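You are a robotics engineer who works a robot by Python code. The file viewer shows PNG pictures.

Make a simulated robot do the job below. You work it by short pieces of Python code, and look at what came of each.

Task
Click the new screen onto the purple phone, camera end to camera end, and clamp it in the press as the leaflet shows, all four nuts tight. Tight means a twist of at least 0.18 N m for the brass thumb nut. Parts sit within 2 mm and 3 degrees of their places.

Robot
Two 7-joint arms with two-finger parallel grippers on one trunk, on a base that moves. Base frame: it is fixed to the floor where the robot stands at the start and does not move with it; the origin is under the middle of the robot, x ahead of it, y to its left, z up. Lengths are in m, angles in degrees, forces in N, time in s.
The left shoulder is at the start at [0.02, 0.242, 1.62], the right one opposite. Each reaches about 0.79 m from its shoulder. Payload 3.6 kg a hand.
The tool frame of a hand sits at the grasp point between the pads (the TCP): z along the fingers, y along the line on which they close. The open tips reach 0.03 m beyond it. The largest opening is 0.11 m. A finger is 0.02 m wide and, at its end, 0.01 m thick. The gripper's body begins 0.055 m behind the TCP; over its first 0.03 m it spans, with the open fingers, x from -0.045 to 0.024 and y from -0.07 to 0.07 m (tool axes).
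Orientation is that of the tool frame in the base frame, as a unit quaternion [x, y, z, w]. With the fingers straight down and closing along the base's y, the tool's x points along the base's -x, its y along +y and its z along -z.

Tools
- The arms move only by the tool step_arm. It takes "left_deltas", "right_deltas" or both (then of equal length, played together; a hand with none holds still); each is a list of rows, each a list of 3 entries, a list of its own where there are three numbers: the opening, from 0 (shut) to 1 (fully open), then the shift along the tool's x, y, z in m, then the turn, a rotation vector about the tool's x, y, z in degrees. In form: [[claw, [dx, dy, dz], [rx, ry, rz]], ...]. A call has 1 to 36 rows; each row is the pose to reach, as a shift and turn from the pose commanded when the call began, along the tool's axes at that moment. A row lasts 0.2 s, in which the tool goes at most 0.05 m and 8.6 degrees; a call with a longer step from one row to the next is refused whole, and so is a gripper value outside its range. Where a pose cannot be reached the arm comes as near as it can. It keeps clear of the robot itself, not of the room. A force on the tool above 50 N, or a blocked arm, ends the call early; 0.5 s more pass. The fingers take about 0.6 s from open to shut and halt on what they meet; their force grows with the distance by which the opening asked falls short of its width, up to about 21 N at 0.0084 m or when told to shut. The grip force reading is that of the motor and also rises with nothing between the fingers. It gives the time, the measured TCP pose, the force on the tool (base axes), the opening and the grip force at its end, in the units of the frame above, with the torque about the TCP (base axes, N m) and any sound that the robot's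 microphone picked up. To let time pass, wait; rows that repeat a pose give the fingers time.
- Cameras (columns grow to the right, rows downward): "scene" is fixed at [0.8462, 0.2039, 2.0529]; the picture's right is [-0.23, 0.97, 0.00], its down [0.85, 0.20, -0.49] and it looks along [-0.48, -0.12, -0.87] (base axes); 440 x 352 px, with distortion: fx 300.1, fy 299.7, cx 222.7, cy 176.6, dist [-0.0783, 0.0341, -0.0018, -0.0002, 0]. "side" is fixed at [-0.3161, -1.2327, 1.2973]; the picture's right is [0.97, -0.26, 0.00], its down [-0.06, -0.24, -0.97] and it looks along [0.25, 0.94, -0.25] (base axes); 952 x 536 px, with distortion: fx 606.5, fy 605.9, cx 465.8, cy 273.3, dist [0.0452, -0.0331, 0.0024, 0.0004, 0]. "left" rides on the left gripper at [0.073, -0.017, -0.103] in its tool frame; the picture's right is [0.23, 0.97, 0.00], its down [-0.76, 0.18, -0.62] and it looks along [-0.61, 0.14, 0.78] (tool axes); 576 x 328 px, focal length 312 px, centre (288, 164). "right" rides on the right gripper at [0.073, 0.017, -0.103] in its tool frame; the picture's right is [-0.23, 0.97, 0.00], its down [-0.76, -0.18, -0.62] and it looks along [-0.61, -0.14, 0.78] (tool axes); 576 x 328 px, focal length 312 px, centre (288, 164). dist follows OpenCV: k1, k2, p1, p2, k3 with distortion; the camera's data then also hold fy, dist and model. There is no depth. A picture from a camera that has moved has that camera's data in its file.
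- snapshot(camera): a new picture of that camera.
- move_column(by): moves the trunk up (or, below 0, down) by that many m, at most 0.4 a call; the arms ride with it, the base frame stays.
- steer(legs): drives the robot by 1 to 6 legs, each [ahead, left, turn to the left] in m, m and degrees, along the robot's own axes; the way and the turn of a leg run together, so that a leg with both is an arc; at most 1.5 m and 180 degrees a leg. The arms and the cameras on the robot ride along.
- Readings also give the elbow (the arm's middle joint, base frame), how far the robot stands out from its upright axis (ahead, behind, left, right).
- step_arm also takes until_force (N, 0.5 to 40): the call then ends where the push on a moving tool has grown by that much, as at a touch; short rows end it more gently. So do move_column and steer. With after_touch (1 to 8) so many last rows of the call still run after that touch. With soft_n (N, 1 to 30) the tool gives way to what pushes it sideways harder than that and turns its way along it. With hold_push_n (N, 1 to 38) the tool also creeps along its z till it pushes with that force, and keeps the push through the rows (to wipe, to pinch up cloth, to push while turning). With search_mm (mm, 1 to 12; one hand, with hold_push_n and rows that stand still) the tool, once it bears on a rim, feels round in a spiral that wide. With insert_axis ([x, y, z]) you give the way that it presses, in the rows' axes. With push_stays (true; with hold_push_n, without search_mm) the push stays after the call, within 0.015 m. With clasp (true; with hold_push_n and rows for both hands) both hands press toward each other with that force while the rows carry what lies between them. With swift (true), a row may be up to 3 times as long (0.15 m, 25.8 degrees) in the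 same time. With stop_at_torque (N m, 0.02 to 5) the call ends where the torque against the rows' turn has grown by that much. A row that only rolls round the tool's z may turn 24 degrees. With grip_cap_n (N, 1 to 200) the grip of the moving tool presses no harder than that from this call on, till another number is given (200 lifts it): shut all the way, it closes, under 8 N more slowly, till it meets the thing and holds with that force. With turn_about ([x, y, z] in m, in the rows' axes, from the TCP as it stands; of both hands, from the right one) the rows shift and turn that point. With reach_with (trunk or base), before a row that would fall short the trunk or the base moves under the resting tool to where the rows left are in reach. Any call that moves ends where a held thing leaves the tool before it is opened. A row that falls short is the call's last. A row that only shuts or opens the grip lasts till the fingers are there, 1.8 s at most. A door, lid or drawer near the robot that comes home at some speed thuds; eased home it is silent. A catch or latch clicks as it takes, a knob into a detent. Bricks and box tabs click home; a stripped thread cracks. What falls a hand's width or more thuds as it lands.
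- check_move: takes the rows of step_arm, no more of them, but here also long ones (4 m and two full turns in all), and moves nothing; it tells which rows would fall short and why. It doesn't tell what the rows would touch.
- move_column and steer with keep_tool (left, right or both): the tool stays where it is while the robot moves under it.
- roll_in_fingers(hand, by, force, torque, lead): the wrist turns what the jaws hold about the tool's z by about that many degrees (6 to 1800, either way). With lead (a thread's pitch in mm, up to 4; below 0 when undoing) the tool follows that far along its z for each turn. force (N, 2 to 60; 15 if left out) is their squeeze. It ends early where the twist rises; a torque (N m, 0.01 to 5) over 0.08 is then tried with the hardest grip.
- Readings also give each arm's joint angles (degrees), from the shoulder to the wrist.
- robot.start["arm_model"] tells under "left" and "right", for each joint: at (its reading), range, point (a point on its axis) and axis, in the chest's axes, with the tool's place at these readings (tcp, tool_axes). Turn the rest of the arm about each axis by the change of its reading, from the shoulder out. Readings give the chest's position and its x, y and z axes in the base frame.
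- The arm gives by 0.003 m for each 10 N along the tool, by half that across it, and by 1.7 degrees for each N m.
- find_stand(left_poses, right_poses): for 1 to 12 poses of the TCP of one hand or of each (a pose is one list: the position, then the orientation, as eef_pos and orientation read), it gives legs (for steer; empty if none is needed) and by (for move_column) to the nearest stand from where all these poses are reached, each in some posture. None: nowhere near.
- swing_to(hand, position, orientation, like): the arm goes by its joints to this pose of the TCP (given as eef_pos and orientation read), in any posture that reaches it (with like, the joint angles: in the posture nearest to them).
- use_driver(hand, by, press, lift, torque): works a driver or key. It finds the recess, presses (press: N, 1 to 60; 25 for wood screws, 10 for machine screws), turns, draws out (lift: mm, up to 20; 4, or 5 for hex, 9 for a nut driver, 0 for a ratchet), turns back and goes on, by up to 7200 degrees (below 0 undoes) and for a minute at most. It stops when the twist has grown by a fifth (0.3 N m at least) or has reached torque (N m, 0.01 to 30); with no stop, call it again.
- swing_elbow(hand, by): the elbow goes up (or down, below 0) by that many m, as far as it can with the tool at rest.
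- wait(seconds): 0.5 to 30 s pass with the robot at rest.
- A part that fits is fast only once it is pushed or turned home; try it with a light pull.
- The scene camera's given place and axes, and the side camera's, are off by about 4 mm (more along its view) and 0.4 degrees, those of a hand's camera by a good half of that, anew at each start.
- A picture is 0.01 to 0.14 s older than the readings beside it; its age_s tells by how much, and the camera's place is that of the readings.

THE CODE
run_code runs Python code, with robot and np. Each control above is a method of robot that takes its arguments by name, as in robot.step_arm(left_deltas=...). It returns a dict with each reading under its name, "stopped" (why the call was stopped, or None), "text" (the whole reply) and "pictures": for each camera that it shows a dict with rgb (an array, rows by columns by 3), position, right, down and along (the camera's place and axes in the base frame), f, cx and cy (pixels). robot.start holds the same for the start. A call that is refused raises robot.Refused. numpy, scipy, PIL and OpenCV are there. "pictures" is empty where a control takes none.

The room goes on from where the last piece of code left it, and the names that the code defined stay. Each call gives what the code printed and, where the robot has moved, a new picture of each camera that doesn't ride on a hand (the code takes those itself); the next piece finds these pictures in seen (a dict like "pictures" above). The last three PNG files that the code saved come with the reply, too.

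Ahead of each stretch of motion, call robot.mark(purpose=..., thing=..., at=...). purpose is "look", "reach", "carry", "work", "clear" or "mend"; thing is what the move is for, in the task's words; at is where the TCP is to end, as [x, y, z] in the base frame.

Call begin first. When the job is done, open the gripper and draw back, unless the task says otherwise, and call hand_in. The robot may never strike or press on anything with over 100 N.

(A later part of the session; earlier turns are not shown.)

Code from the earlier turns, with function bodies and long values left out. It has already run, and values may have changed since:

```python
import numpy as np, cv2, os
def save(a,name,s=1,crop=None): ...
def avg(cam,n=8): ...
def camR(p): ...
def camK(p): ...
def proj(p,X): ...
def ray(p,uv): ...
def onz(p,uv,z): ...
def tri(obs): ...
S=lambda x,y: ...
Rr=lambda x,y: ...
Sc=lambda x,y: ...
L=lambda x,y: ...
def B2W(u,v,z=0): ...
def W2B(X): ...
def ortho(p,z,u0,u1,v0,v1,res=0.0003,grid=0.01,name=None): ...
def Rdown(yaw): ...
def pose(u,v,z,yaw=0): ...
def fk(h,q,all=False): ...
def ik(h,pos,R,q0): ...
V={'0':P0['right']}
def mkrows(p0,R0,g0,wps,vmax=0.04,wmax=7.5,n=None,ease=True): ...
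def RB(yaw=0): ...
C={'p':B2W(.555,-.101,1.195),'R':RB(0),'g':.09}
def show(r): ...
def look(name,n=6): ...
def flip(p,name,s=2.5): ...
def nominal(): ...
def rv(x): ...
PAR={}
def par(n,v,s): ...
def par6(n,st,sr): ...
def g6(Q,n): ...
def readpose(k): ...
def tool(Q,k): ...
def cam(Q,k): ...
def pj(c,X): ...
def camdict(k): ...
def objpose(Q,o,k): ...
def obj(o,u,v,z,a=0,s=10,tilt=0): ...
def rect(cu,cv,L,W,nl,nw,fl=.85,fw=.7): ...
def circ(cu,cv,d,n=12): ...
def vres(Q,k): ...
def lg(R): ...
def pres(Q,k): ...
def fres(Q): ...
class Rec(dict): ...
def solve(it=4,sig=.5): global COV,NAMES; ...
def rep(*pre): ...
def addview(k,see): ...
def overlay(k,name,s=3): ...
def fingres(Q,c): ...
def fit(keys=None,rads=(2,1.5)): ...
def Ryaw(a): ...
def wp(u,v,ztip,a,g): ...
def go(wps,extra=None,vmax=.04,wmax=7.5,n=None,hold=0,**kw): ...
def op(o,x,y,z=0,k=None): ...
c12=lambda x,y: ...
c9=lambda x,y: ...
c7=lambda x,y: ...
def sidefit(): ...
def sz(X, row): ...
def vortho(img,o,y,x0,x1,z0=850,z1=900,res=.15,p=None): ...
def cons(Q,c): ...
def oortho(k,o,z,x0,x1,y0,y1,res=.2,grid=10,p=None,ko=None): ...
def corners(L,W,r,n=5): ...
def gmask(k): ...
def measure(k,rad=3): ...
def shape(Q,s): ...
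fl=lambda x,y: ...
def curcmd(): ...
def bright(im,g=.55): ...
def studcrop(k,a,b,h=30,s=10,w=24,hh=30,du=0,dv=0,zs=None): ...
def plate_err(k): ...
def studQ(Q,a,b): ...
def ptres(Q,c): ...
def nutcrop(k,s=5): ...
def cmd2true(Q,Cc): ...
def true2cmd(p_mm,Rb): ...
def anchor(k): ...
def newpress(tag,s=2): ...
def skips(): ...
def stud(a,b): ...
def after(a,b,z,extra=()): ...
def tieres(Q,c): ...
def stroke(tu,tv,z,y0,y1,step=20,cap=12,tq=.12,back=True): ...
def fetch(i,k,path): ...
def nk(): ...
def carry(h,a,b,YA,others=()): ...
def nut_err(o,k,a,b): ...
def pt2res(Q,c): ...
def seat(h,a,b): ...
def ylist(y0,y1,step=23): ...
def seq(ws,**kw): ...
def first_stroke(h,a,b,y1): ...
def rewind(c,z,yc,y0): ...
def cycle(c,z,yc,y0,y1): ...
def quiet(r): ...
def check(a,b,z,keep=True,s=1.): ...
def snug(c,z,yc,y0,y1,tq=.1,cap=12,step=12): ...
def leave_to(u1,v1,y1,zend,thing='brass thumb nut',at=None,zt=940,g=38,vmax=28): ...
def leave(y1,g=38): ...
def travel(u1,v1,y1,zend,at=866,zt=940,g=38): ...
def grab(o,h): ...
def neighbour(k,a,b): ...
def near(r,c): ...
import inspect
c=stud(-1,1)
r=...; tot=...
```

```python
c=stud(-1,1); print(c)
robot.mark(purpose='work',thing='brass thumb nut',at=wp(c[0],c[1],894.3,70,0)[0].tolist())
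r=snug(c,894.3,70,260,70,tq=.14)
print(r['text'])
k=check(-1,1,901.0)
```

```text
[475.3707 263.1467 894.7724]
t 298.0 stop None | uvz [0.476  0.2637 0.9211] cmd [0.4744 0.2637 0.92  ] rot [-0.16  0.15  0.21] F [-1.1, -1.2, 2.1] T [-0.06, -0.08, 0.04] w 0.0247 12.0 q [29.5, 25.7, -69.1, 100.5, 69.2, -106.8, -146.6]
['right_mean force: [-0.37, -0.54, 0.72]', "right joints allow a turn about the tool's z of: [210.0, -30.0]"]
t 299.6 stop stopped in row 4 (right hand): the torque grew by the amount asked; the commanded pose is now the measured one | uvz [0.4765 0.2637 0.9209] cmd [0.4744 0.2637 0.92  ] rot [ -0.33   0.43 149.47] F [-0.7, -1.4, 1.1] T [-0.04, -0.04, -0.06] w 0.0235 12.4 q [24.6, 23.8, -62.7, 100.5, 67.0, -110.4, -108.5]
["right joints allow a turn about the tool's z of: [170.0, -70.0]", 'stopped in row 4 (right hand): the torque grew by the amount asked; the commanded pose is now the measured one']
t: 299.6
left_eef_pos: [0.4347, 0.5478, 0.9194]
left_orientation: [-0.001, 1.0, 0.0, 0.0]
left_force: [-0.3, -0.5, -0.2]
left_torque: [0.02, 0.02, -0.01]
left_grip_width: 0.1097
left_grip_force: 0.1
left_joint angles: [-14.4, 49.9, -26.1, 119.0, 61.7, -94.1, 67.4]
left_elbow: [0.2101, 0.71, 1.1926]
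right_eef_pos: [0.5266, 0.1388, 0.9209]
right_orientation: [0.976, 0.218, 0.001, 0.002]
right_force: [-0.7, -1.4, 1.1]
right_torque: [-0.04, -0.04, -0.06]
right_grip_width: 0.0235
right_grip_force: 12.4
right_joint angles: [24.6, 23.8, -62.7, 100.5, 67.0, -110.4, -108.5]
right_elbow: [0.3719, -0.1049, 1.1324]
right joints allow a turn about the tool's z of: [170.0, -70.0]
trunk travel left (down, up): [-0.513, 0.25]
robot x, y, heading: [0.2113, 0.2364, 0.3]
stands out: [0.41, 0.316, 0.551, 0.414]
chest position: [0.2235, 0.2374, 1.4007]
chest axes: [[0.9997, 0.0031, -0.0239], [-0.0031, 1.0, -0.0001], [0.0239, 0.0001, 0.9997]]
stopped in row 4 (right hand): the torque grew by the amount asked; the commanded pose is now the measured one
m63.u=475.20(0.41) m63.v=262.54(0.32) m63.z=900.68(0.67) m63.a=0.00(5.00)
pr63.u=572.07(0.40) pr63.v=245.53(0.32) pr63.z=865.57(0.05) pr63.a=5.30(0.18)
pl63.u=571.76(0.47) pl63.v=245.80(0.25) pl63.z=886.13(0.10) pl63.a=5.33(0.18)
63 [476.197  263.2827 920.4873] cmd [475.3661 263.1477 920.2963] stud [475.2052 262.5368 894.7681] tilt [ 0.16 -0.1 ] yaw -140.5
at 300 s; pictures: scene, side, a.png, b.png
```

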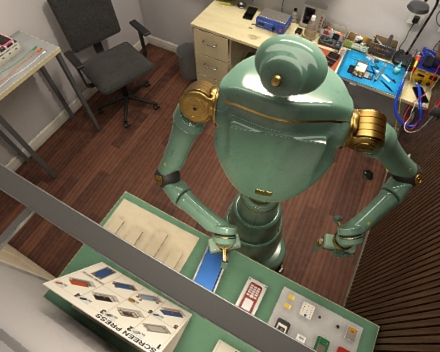

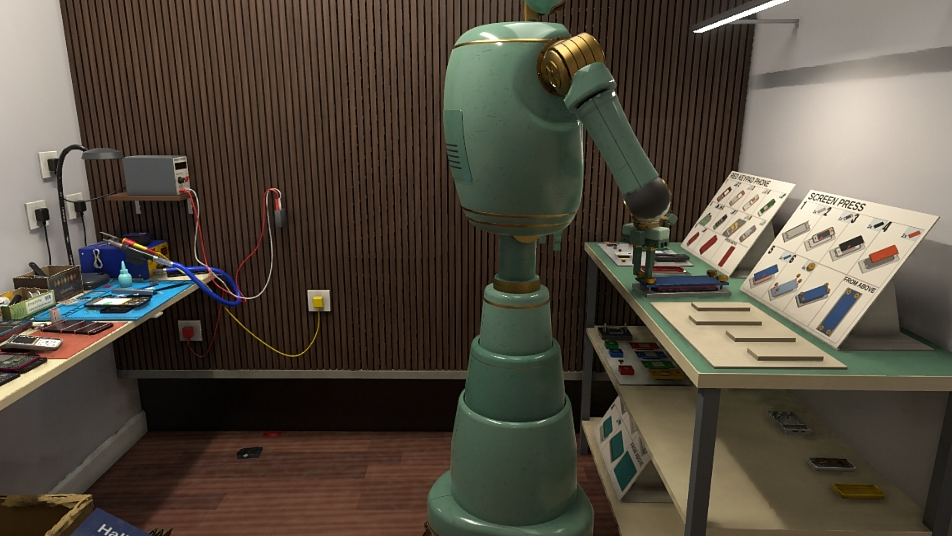

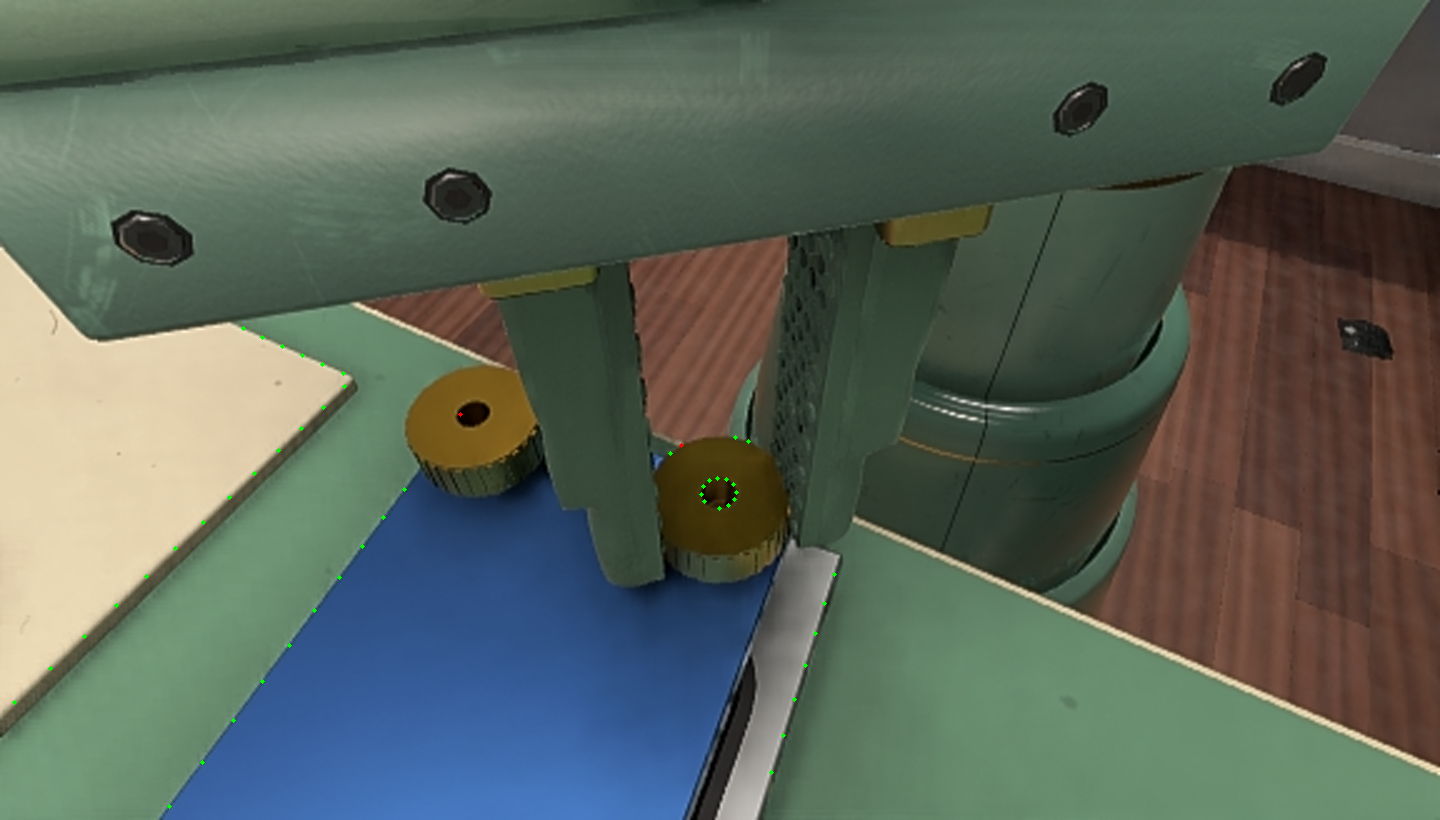

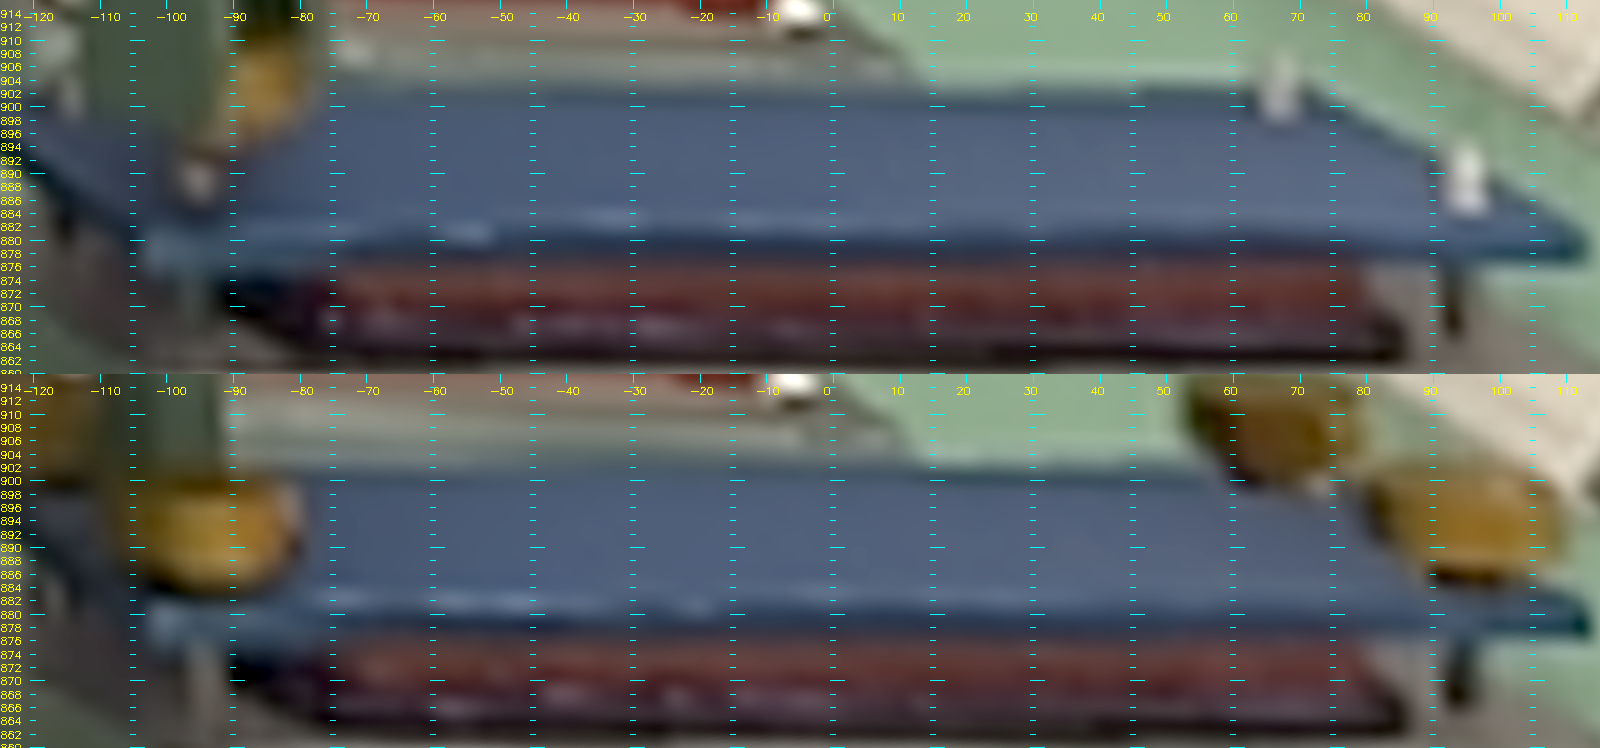

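```python
anchor(k)
robot.mark(purpose='work',thing='brass thumb nut',at=wp(c[0],c[1],894.3,200,0)[0].tolist())
r=robot.roll_in_fingers(hand='right',by=150,force=15,lead=0.8,torque=0.28)
show(r); print(r['text'])
k=check(-1,1,900.9)
```

```text
t 306.0 stop None | uvz [0.4763 0.2633 0.9215] cmd [0.4762 0.2633 0.9205] rot [  -0.02   -0.5  -149.59] F [0.2, -0.8, 0.2] T [0.02, 0.02, -0.01] w 0.0378 0.1 q [15.4, 18.1, -50.0, 100.7, 62.1, -118.1, 35.2]
['right_mean force: [-1.4, 0.51, -0.49]', 'fingers rolled: 150.0', 'strokes: 2']
t: 306.0
left_eef_pos: [0.4349, 0.5478, 0.9193]
left_orientation: [-0.001, 1.0, 0.0, 0.0]
left_force: [-0.6, 0.5, -0.6]
left_mean force: [-0.04, 0.01, -0.18]
left_torque: [0.01, 0.01, 0.05]
left_grip_width: 0.1097
left_grip_force: 0.1
left_joint angles: [-14.4, 49.9, -26.1, 119.0, 61.7, -94.1, 67.4]
left_elbow: [0.2101, 0.71, 1.1926]
right_eef_pos: [0.5263, 0.1384, 0.9215]
right_orientation: [-0.467, 0.884, -0.002, -0.002]
right_force: [0.2, -0.8, 0.2]
right_mean force: [-1.4, 0.51, -0.49]
right_torque: [0.02, 0.02, -0.01]
right_grip_width: 0.0378
right_grip_force: 0.1
right_joint angles: [15.4, 18.1, -50.0, 100.7, 62.1, -118.1, 35.2]
right_elbow: [0.3363, -0.078, 1.1111]
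trunk travel left (down, up): [-0.513, 0.25]
robot x, y, heading: [0.2113, 0.2364, 0.3]
stands out: [0.371, 0.316, 0.551, 0.388]
chest position: [0.2231, 0.238, 1.4]
chest axes: [[0.9997, 0.0031, -0.024], [-0.0031, 1.0, 0.0], [0.024, 0.0001, 0.9997]]
fingers rolled: 150.0
strokes: 2
m64.u=475.77(0.43) m64.v=263.35(0.45) m64.z=901.06(0.37) m64.a=-0.00(5.00)
pr64.u=572.50(0.44) pr64.v=245.78(0.44) pr64.z=865.57(0.05) pr64.a=4.95(0.11)
pl64.u=572.01(0.48) pl64.v=246.13(0.44) pl64.z=886.14(0.10) pl64.a=5.21(0.10)
64 [475.7832 263.3204 921.1533] cmd [476.1904 263.2788 920.487 ] stud [475.7552 263.3777 894.7738] tilt [ 0.06 -0.38] yaw 70.0
at 306 s; pictures: scene, side, a.png, b.png
```

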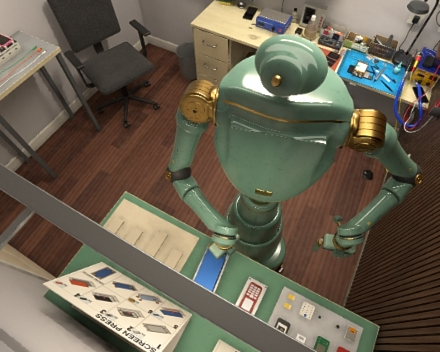

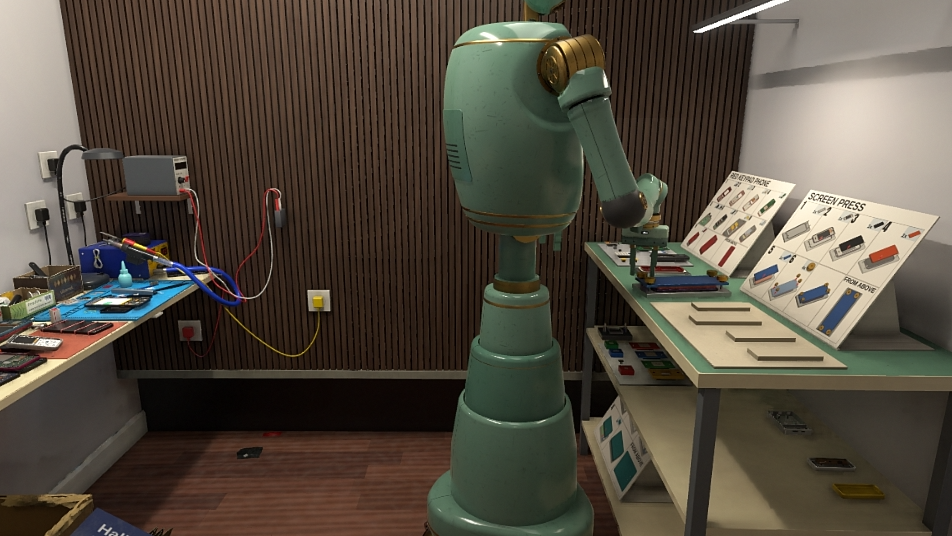

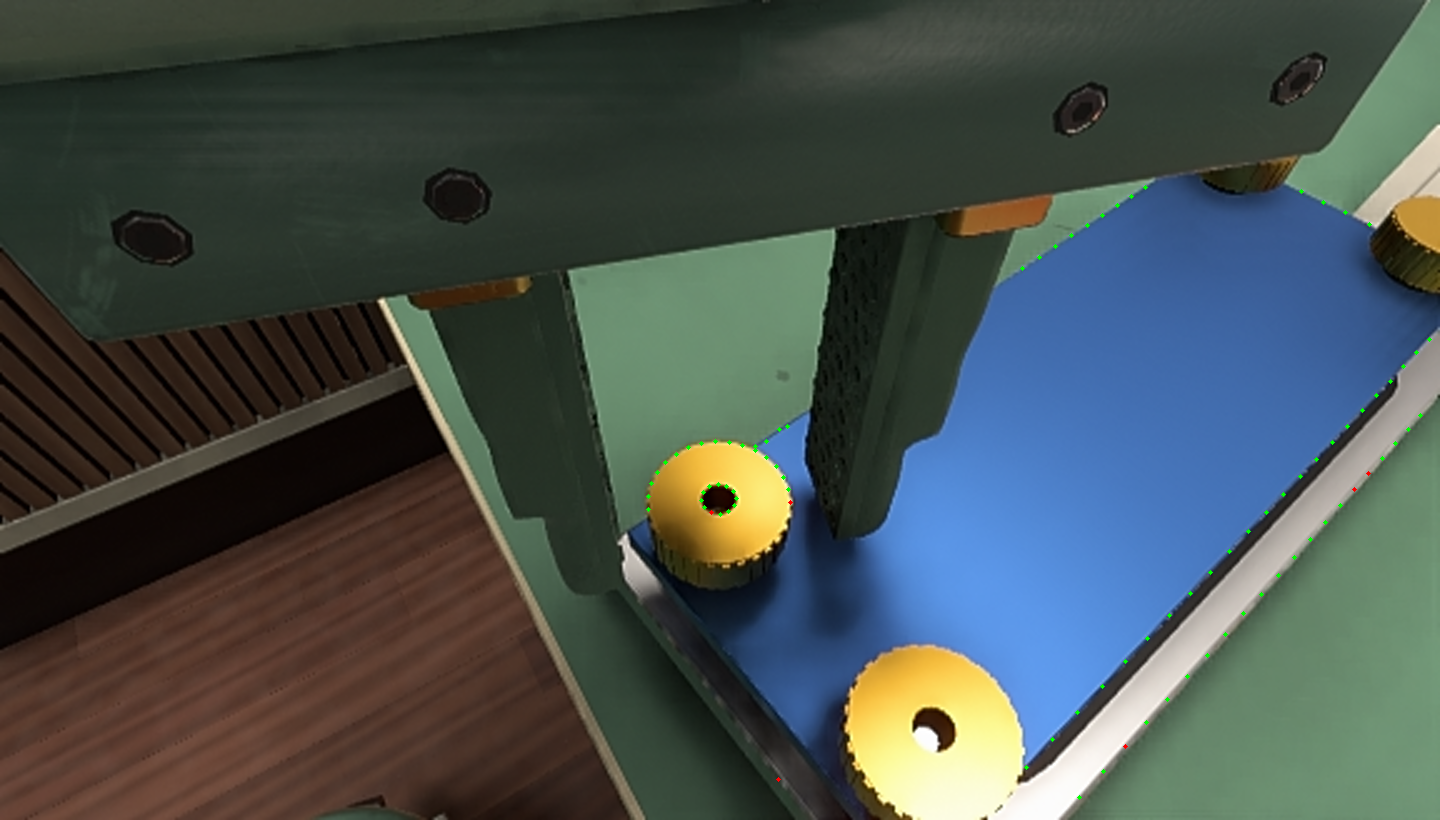

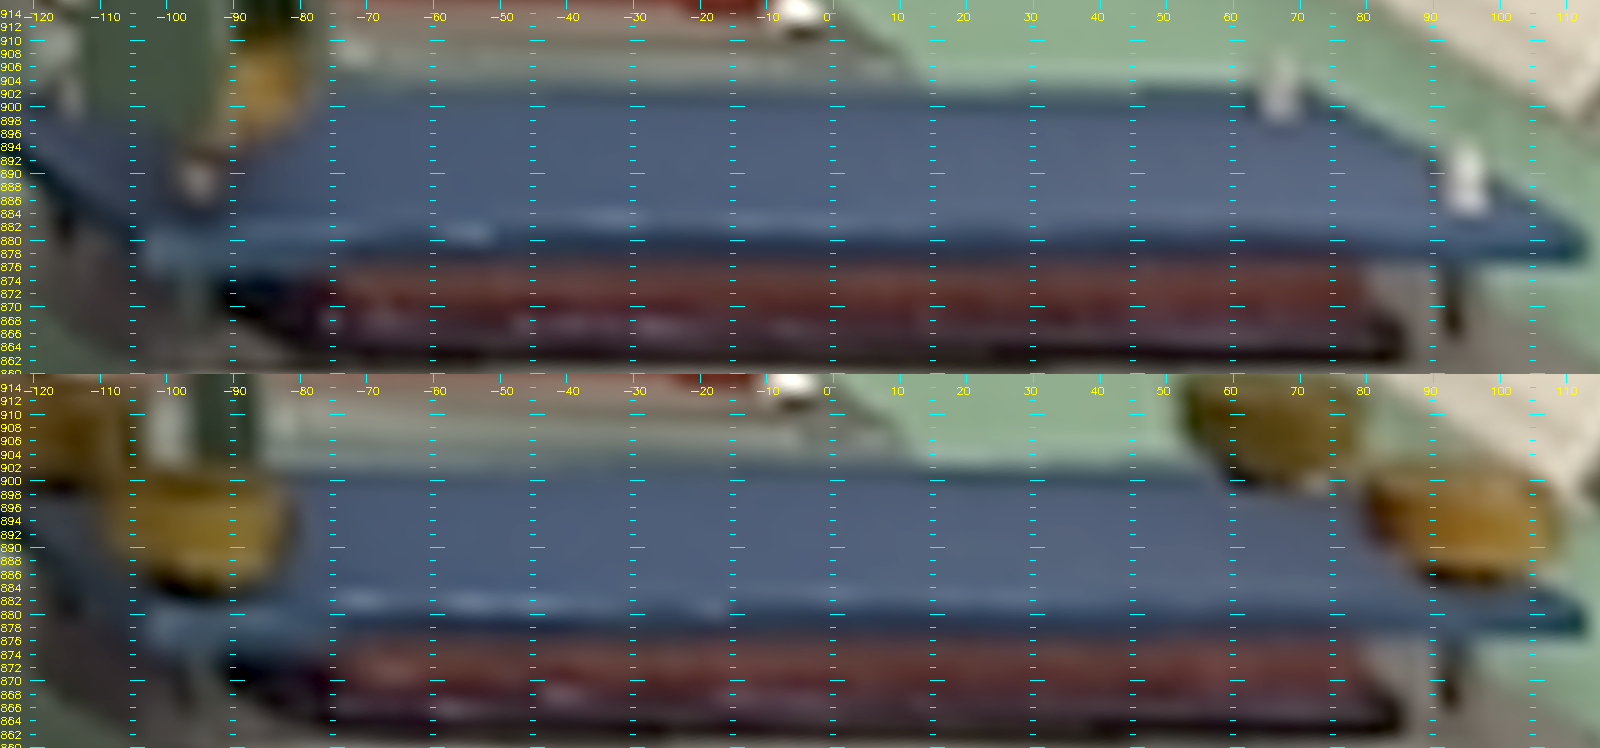

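```python
anchor(k)
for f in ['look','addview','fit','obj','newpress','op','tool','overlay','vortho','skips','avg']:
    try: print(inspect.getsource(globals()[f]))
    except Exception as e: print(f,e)
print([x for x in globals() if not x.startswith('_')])
```

```text
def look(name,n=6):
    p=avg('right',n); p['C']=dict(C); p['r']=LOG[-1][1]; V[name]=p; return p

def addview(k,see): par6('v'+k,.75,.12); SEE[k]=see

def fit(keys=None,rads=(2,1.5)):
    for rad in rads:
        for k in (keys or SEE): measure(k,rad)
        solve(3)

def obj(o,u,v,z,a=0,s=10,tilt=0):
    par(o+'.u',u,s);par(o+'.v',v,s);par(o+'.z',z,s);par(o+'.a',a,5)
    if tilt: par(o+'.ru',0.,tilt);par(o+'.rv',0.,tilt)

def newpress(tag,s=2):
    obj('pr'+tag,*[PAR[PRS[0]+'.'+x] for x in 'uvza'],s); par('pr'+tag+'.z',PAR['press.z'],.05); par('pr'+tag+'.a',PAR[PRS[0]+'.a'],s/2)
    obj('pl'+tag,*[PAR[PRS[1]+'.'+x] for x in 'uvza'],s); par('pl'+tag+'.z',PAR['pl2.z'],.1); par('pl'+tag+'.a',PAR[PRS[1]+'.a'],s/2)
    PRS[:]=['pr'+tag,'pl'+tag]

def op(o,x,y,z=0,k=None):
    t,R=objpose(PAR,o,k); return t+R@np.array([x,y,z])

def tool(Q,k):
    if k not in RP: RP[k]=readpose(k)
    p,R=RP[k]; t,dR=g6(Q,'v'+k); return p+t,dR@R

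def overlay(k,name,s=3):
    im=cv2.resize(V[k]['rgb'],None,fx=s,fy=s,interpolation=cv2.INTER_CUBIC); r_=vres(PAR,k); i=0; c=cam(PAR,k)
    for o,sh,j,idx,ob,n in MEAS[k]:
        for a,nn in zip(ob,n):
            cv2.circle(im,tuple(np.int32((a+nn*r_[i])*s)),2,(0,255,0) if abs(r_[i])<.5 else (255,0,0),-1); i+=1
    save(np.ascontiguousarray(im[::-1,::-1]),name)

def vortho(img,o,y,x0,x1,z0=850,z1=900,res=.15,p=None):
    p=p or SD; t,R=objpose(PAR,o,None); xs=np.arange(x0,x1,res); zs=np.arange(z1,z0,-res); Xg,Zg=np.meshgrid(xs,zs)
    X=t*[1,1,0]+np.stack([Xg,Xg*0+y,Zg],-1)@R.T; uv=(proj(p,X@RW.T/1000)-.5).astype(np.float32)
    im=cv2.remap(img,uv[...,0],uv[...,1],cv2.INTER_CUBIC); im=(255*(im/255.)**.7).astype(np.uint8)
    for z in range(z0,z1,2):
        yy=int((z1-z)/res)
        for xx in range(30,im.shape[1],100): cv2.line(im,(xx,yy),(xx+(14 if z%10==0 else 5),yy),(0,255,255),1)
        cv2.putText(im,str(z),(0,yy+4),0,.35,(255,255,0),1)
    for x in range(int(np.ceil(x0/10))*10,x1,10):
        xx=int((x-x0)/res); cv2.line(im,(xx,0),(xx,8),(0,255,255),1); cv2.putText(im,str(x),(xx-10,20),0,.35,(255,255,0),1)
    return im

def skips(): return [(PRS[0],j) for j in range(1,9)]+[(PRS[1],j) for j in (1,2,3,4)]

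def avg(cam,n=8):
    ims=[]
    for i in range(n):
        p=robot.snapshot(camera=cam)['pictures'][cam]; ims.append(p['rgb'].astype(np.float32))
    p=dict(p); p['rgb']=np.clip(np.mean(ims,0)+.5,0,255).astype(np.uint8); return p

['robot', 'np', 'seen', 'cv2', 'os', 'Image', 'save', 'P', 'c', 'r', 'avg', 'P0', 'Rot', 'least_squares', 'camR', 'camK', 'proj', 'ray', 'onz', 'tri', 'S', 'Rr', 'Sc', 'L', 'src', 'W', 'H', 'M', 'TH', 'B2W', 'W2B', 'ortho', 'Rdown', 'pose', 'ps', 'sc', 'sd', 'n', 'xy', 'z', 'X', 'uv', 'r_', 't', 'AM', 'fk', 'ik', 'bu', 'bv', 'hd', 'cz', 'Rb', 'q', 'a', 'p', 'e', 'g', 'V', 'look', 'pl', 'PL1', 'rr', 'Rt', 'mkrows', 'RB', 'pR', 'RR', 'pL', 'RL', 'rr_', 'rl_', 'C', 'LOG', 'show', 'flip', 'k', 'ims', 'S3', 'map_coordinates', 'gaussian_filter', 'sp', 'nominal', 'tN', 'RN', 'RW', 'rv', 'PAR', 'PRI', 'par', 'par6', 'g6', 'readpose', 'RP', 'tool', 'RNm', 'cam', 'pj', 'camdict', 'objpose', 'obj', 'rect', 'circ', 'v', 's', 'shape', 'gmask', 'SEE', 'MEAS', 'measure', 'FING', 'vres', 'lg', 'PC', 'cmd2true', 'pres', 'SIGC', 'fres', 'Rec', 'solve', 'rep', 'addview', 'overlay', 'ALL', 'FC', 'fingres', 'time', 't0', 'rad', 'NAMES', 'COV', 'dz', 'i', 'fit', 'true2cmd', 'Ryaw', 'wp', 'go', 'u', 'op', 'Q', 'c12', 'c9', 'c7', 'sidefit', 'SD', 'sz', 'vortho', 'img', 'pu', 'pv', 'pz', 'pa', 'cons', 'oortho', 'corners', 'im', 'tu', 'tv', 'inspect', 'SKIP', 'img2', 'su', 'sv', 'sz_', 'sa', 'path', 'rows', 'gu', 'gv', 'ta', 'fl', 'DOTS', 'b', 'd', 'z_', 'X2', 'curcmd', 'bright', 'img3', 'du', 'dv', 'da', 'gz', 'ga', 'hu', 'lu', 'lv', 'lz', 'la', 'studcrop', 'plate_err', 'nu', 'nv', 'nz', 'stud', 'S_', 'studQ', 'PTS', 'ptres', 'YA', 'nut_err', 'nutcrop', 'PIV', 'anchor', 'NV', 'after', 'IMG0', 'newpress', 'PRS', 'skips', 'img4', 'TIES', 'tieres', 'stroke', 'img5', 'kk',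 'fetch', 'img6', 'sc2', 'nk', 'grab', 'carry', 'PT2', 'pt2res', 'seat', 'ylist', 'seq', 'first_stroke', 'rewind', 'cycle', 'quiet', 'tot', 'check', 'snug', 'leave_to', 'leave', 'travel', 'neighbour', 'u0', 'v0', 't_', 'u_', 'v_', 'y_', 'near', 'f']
at 306 s; pictures: none, as the robot has not moved
```

```python
print({k:round(v,2) for k,v in PAR.items() if 'nut' in k or 'hole' in k or 'stud' in k})
def planeview(k,o,a,b,z,half=22,res=.07):
    t,R=objpose(PAR,o,k); xs=np.arange(-half,half,res); Xg,Yg=np.meshgrid(xs,-xs)
    X=t*[1,1,0]+np.stack([Xg+a*PAR['hole_u'],Yg+b*PAR['hole_v'],Xg*0+z],-1)@R.T
    uv=(pj(cam(PAR,k),X.reshape(-1,3)).reshape(*Xg.shape,2)-.5).astype(np.float32)
    im=cv2.remap(V[k]['rgb'],uv[...,0],uv[...,1],cv2.INTER_CUBIC); im=(255*(im/255.)**.7).astype(np.uint8)
    n=im.shape[0]//2
    cv2.circle(im,(n,n),int(12/res),(255,0,0),1); cv2.circle(im,(n,n),int(3/res),(255,0,0),1)
    return im
save(np.vstack([np.hstack([planeview(k_,'pl'+k_,-1,1,z_) for k_ in ('62','64')]) for z_ in (901,886.1)]),'a.png')
```

```text
{'hole_u': np.float64(94.87), 'hole_v': np.float64(25.87), 'hole_d': np.float64(6.85), 'nut_d': np.float64(25.92), 'stud_h': np.float64(29.42)}
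at 306 s; pictures: a.png
```

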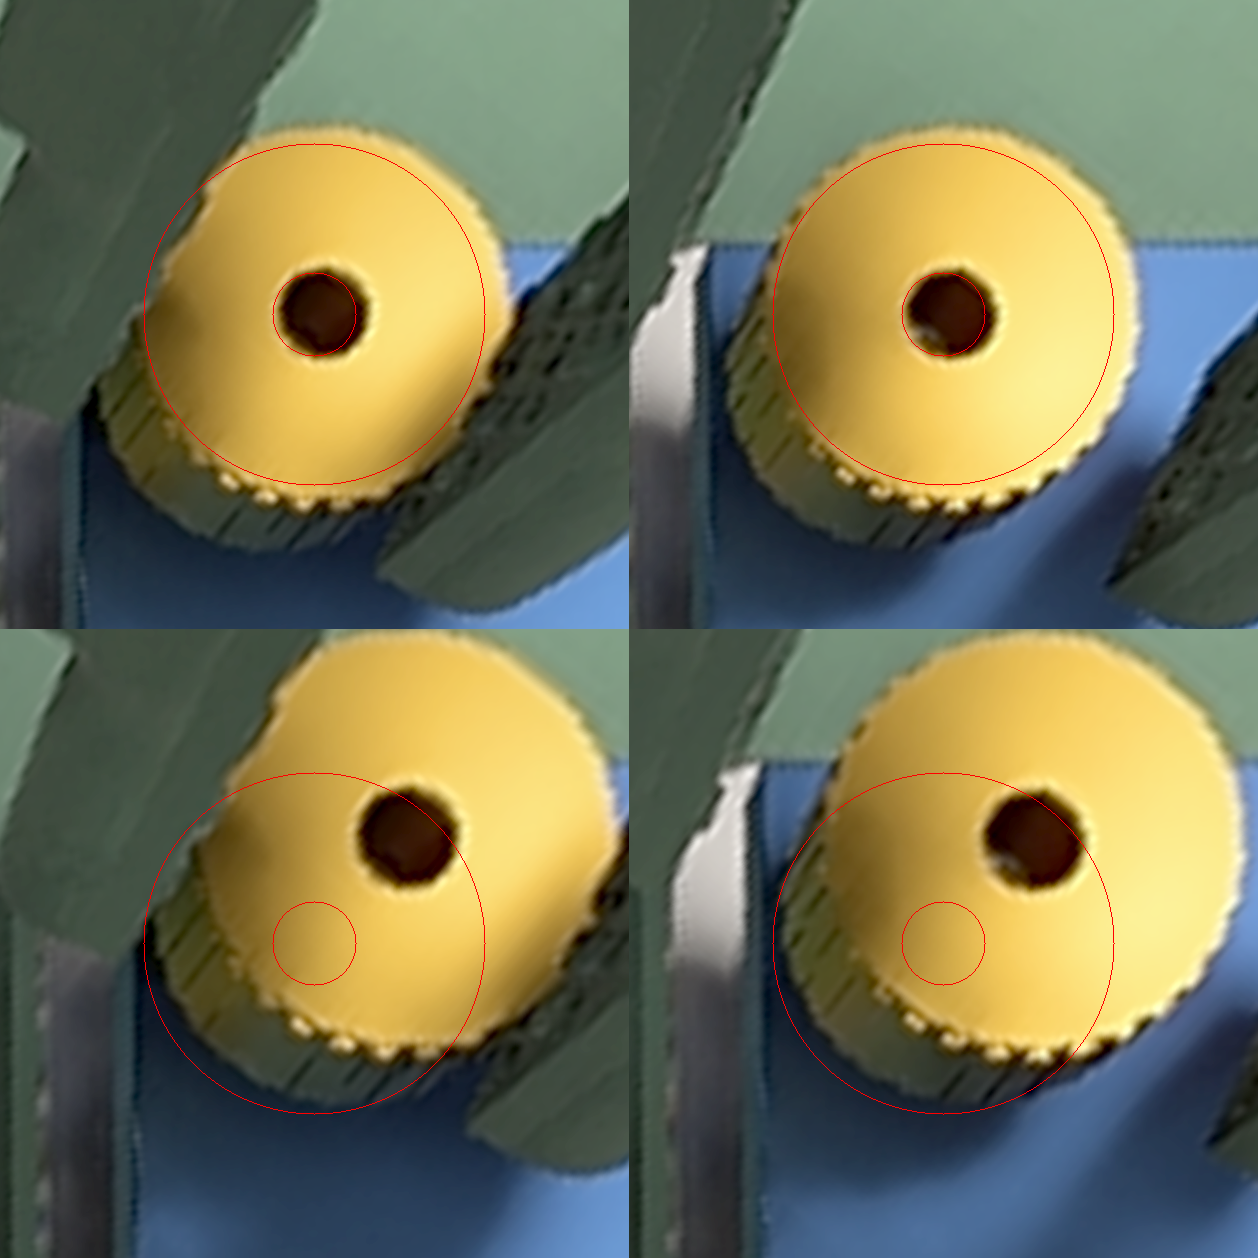

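```python
c=stud(-1,1); print(c, curcmd())
robot.mark(purpose='work',thing='brass thumb nut',at=wp(c[0],c[1],894.3,180,0)[0].tolist())
z=894.3
ws=[wp(c[0],c[1],z,78,34)]+[wp(c[0],c[1],z,y,34) for y in ylist(78,195)]+[wp(c[0],c[1],z,195,34),wp(c[0],c[1],z,195,0)]
r=seq(ws,grip_cap_n=200)
if r['stopped'] is None:
    r=seq([wp(c[0],c[1],z,y,0) for y in ylist(195,183,3)],stop_at_torque=.28)
k=check(-1,1,901.0)
```

```text
[475.7552 263.3777 894.7738] (np.float64(475.7831963953766), np.float64(263.32036344636373), np.float64(895.1533127410671), np.float64(69.95839479604366))
t 308.8 stop None | uvz [0.4751 0.2629 0.9196] cmd [0.4758 0.2634 0.9203] rot [ 0.   -0.23 -0.11] F [-1.2, -1.6, 5.7] T [-0.07, 0.01, 0.03] w 0.0247 20.8 q [32.8, 27.1, -73.8, 100.8, 69.7, -102.9, -80.2]
['right_mean force: [-0.73, 0.1, 0.71]', "right joints allow a turn about the tool's z of: [240.0, -100.0]"]
t 310.4 stop None | uvz [0.4753 0.2628 0.9193] cmd [0.4758 0.2634 0.9203] rot [ 0.21 -0.25  0.42] F [-0.4, -0.5, 3.7] T [0.0, -0.05, 0.2] w 0.0251 20.9 q [30.7, 26.6, -71.1, 101.0, 68.7, -104.3, -69.6]
["right joints allow a turn about the tool's z of: [230.0, -110.0]"]
m65.u=475.57(0.38) m65.v=262.85(0.21) m65.z=901.30(0.47) m65.a=0.00(5.00)
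pr65.u=572.39(0.37) pr65.v=245.71(0.31) pr65.z=865.60(0.05) pr65.a=5.23(0.17)
pl65.u=572.09(0.33) pl65.v=245.84(0.30) pl65.z=886.14(0.10) pl65.a=5.32(0.19)
65 [475.7671 262.6687 920.0922] cmd [475.7593 263.382  920.2596] stud [475.5684 262.8251 894.7967] tilt [0.35 0.33] yaw -176.6
at 310 s; pictures: scene, side, a.png, b.png
```

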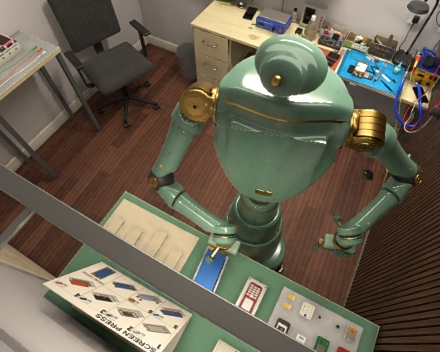

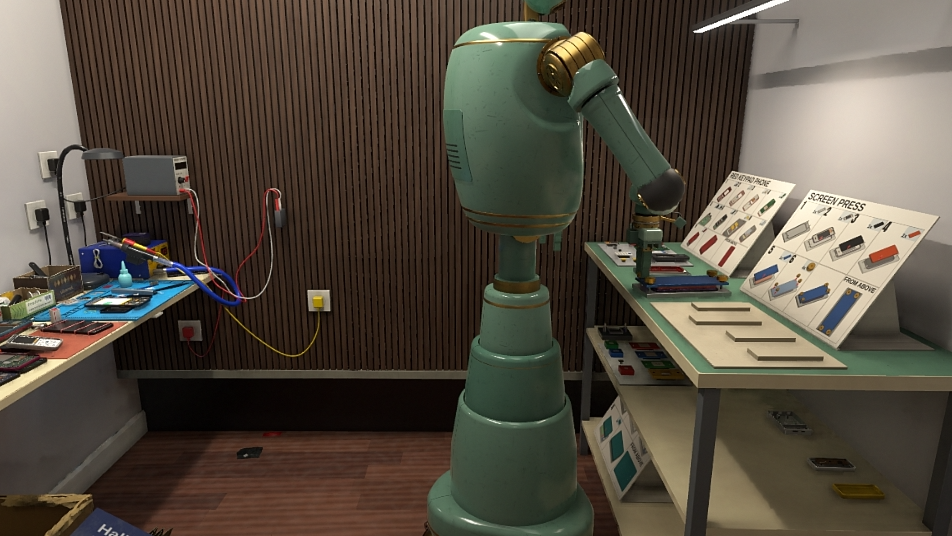

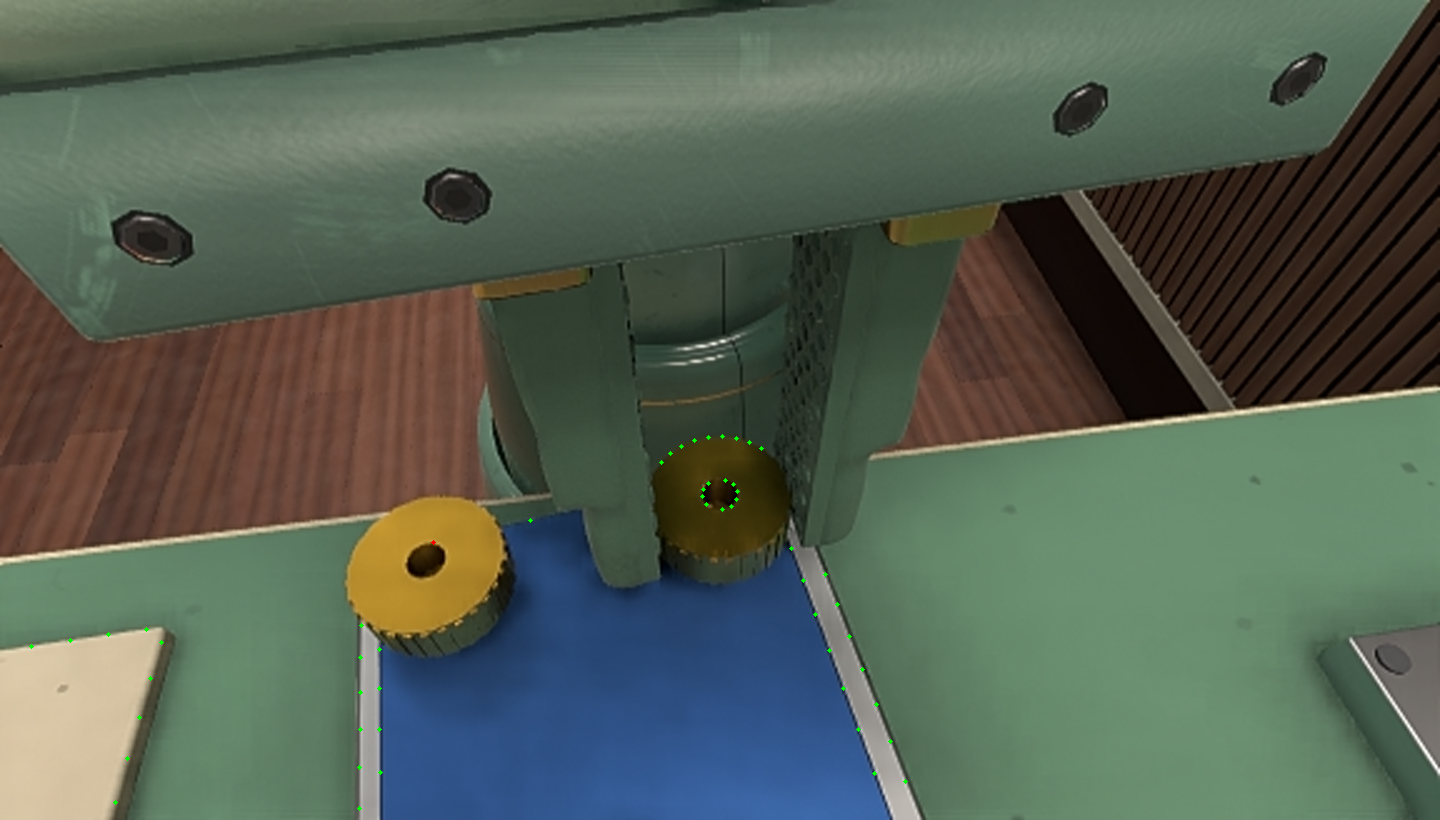

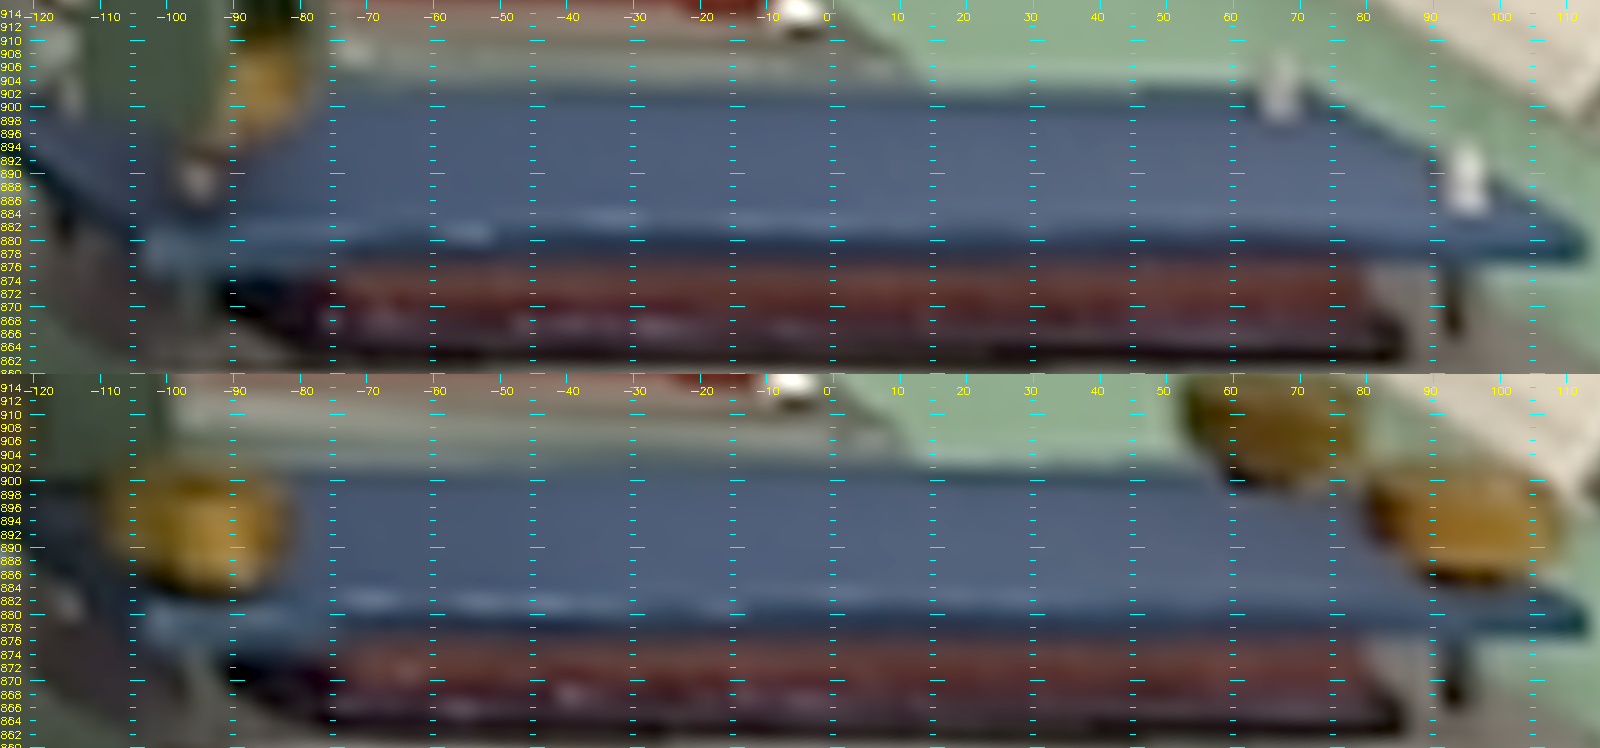

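```python
s_=robot.snapshot(camera='right'); print([k_ for k_ in s_]); print(s_['text'][:600])
if 'right_torque' in s_:
    print([robot.snapshot(camera='right')['right_torque'] for i in range(8)])
```

```text
['stopped', 'text', 'taken', 'pictures']
taken
at 310 s; pictures: none, as the robot has not moved
```

```python
r=seq([wp(c[0],c[1],z,y,0) for y in ylist(183,166,4.3)],stop_at_torque=.25)
k=check(-1,1,901.0)
def nutzoom(k,s=10):
    im=V[k]['rgb'][::-1,::-1][168:240,250:326].astype(np.float32)
    im=cv2.resize(im,None,fx=s,fy=s,interpolation=cv2.INTER_CUBIC); return (255*np.clip(im/170,0,1)**.7).astype(np.uint8)
save(np.hstack([nutzoom('65'),nutzoom(k)]),'b.png')
```

```text
t 311.5 stop None | uvz [0.4749 0.2628 0.9194] cmd [0.4758 0.2634 0.9203] rot [ 0.05 -0.25  0.07] F [-0.6, -0.7, 0.7] T [-0.05, 0.04, 0.05] w 0.0243 21.1 q [28.9, 25.9, -68.7, 100.7, 68.3, -105.9, -53.2]
["right joints allow a turn about the tool's z of: [210.0, -120.0]"]
m66.u=475.09(0.45) m66.v=262.96(0.44) m66.z=901.46(0.35) m66.a=-0.00(5.00)
pr66.u=571.94(0.45) pr66.v=245.87(0.46) pr66.z=865.62(0.05) pr66.a=5.25(0.17)
pl66.u=571.56(0.45) pl66.v=245.94(0.45) pl66.z=886.19(0.10) pl66.a=5.33(0.18)
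66 [474.7591 262.9097 919.5576] cmd [475.7588 263.3815 920.2776] stud [475.107  262.9645 894.823 ] tilt [0.21 0.15] yaw 166.0
at 311 s; pictures: scene, side, a.png, b.png
```

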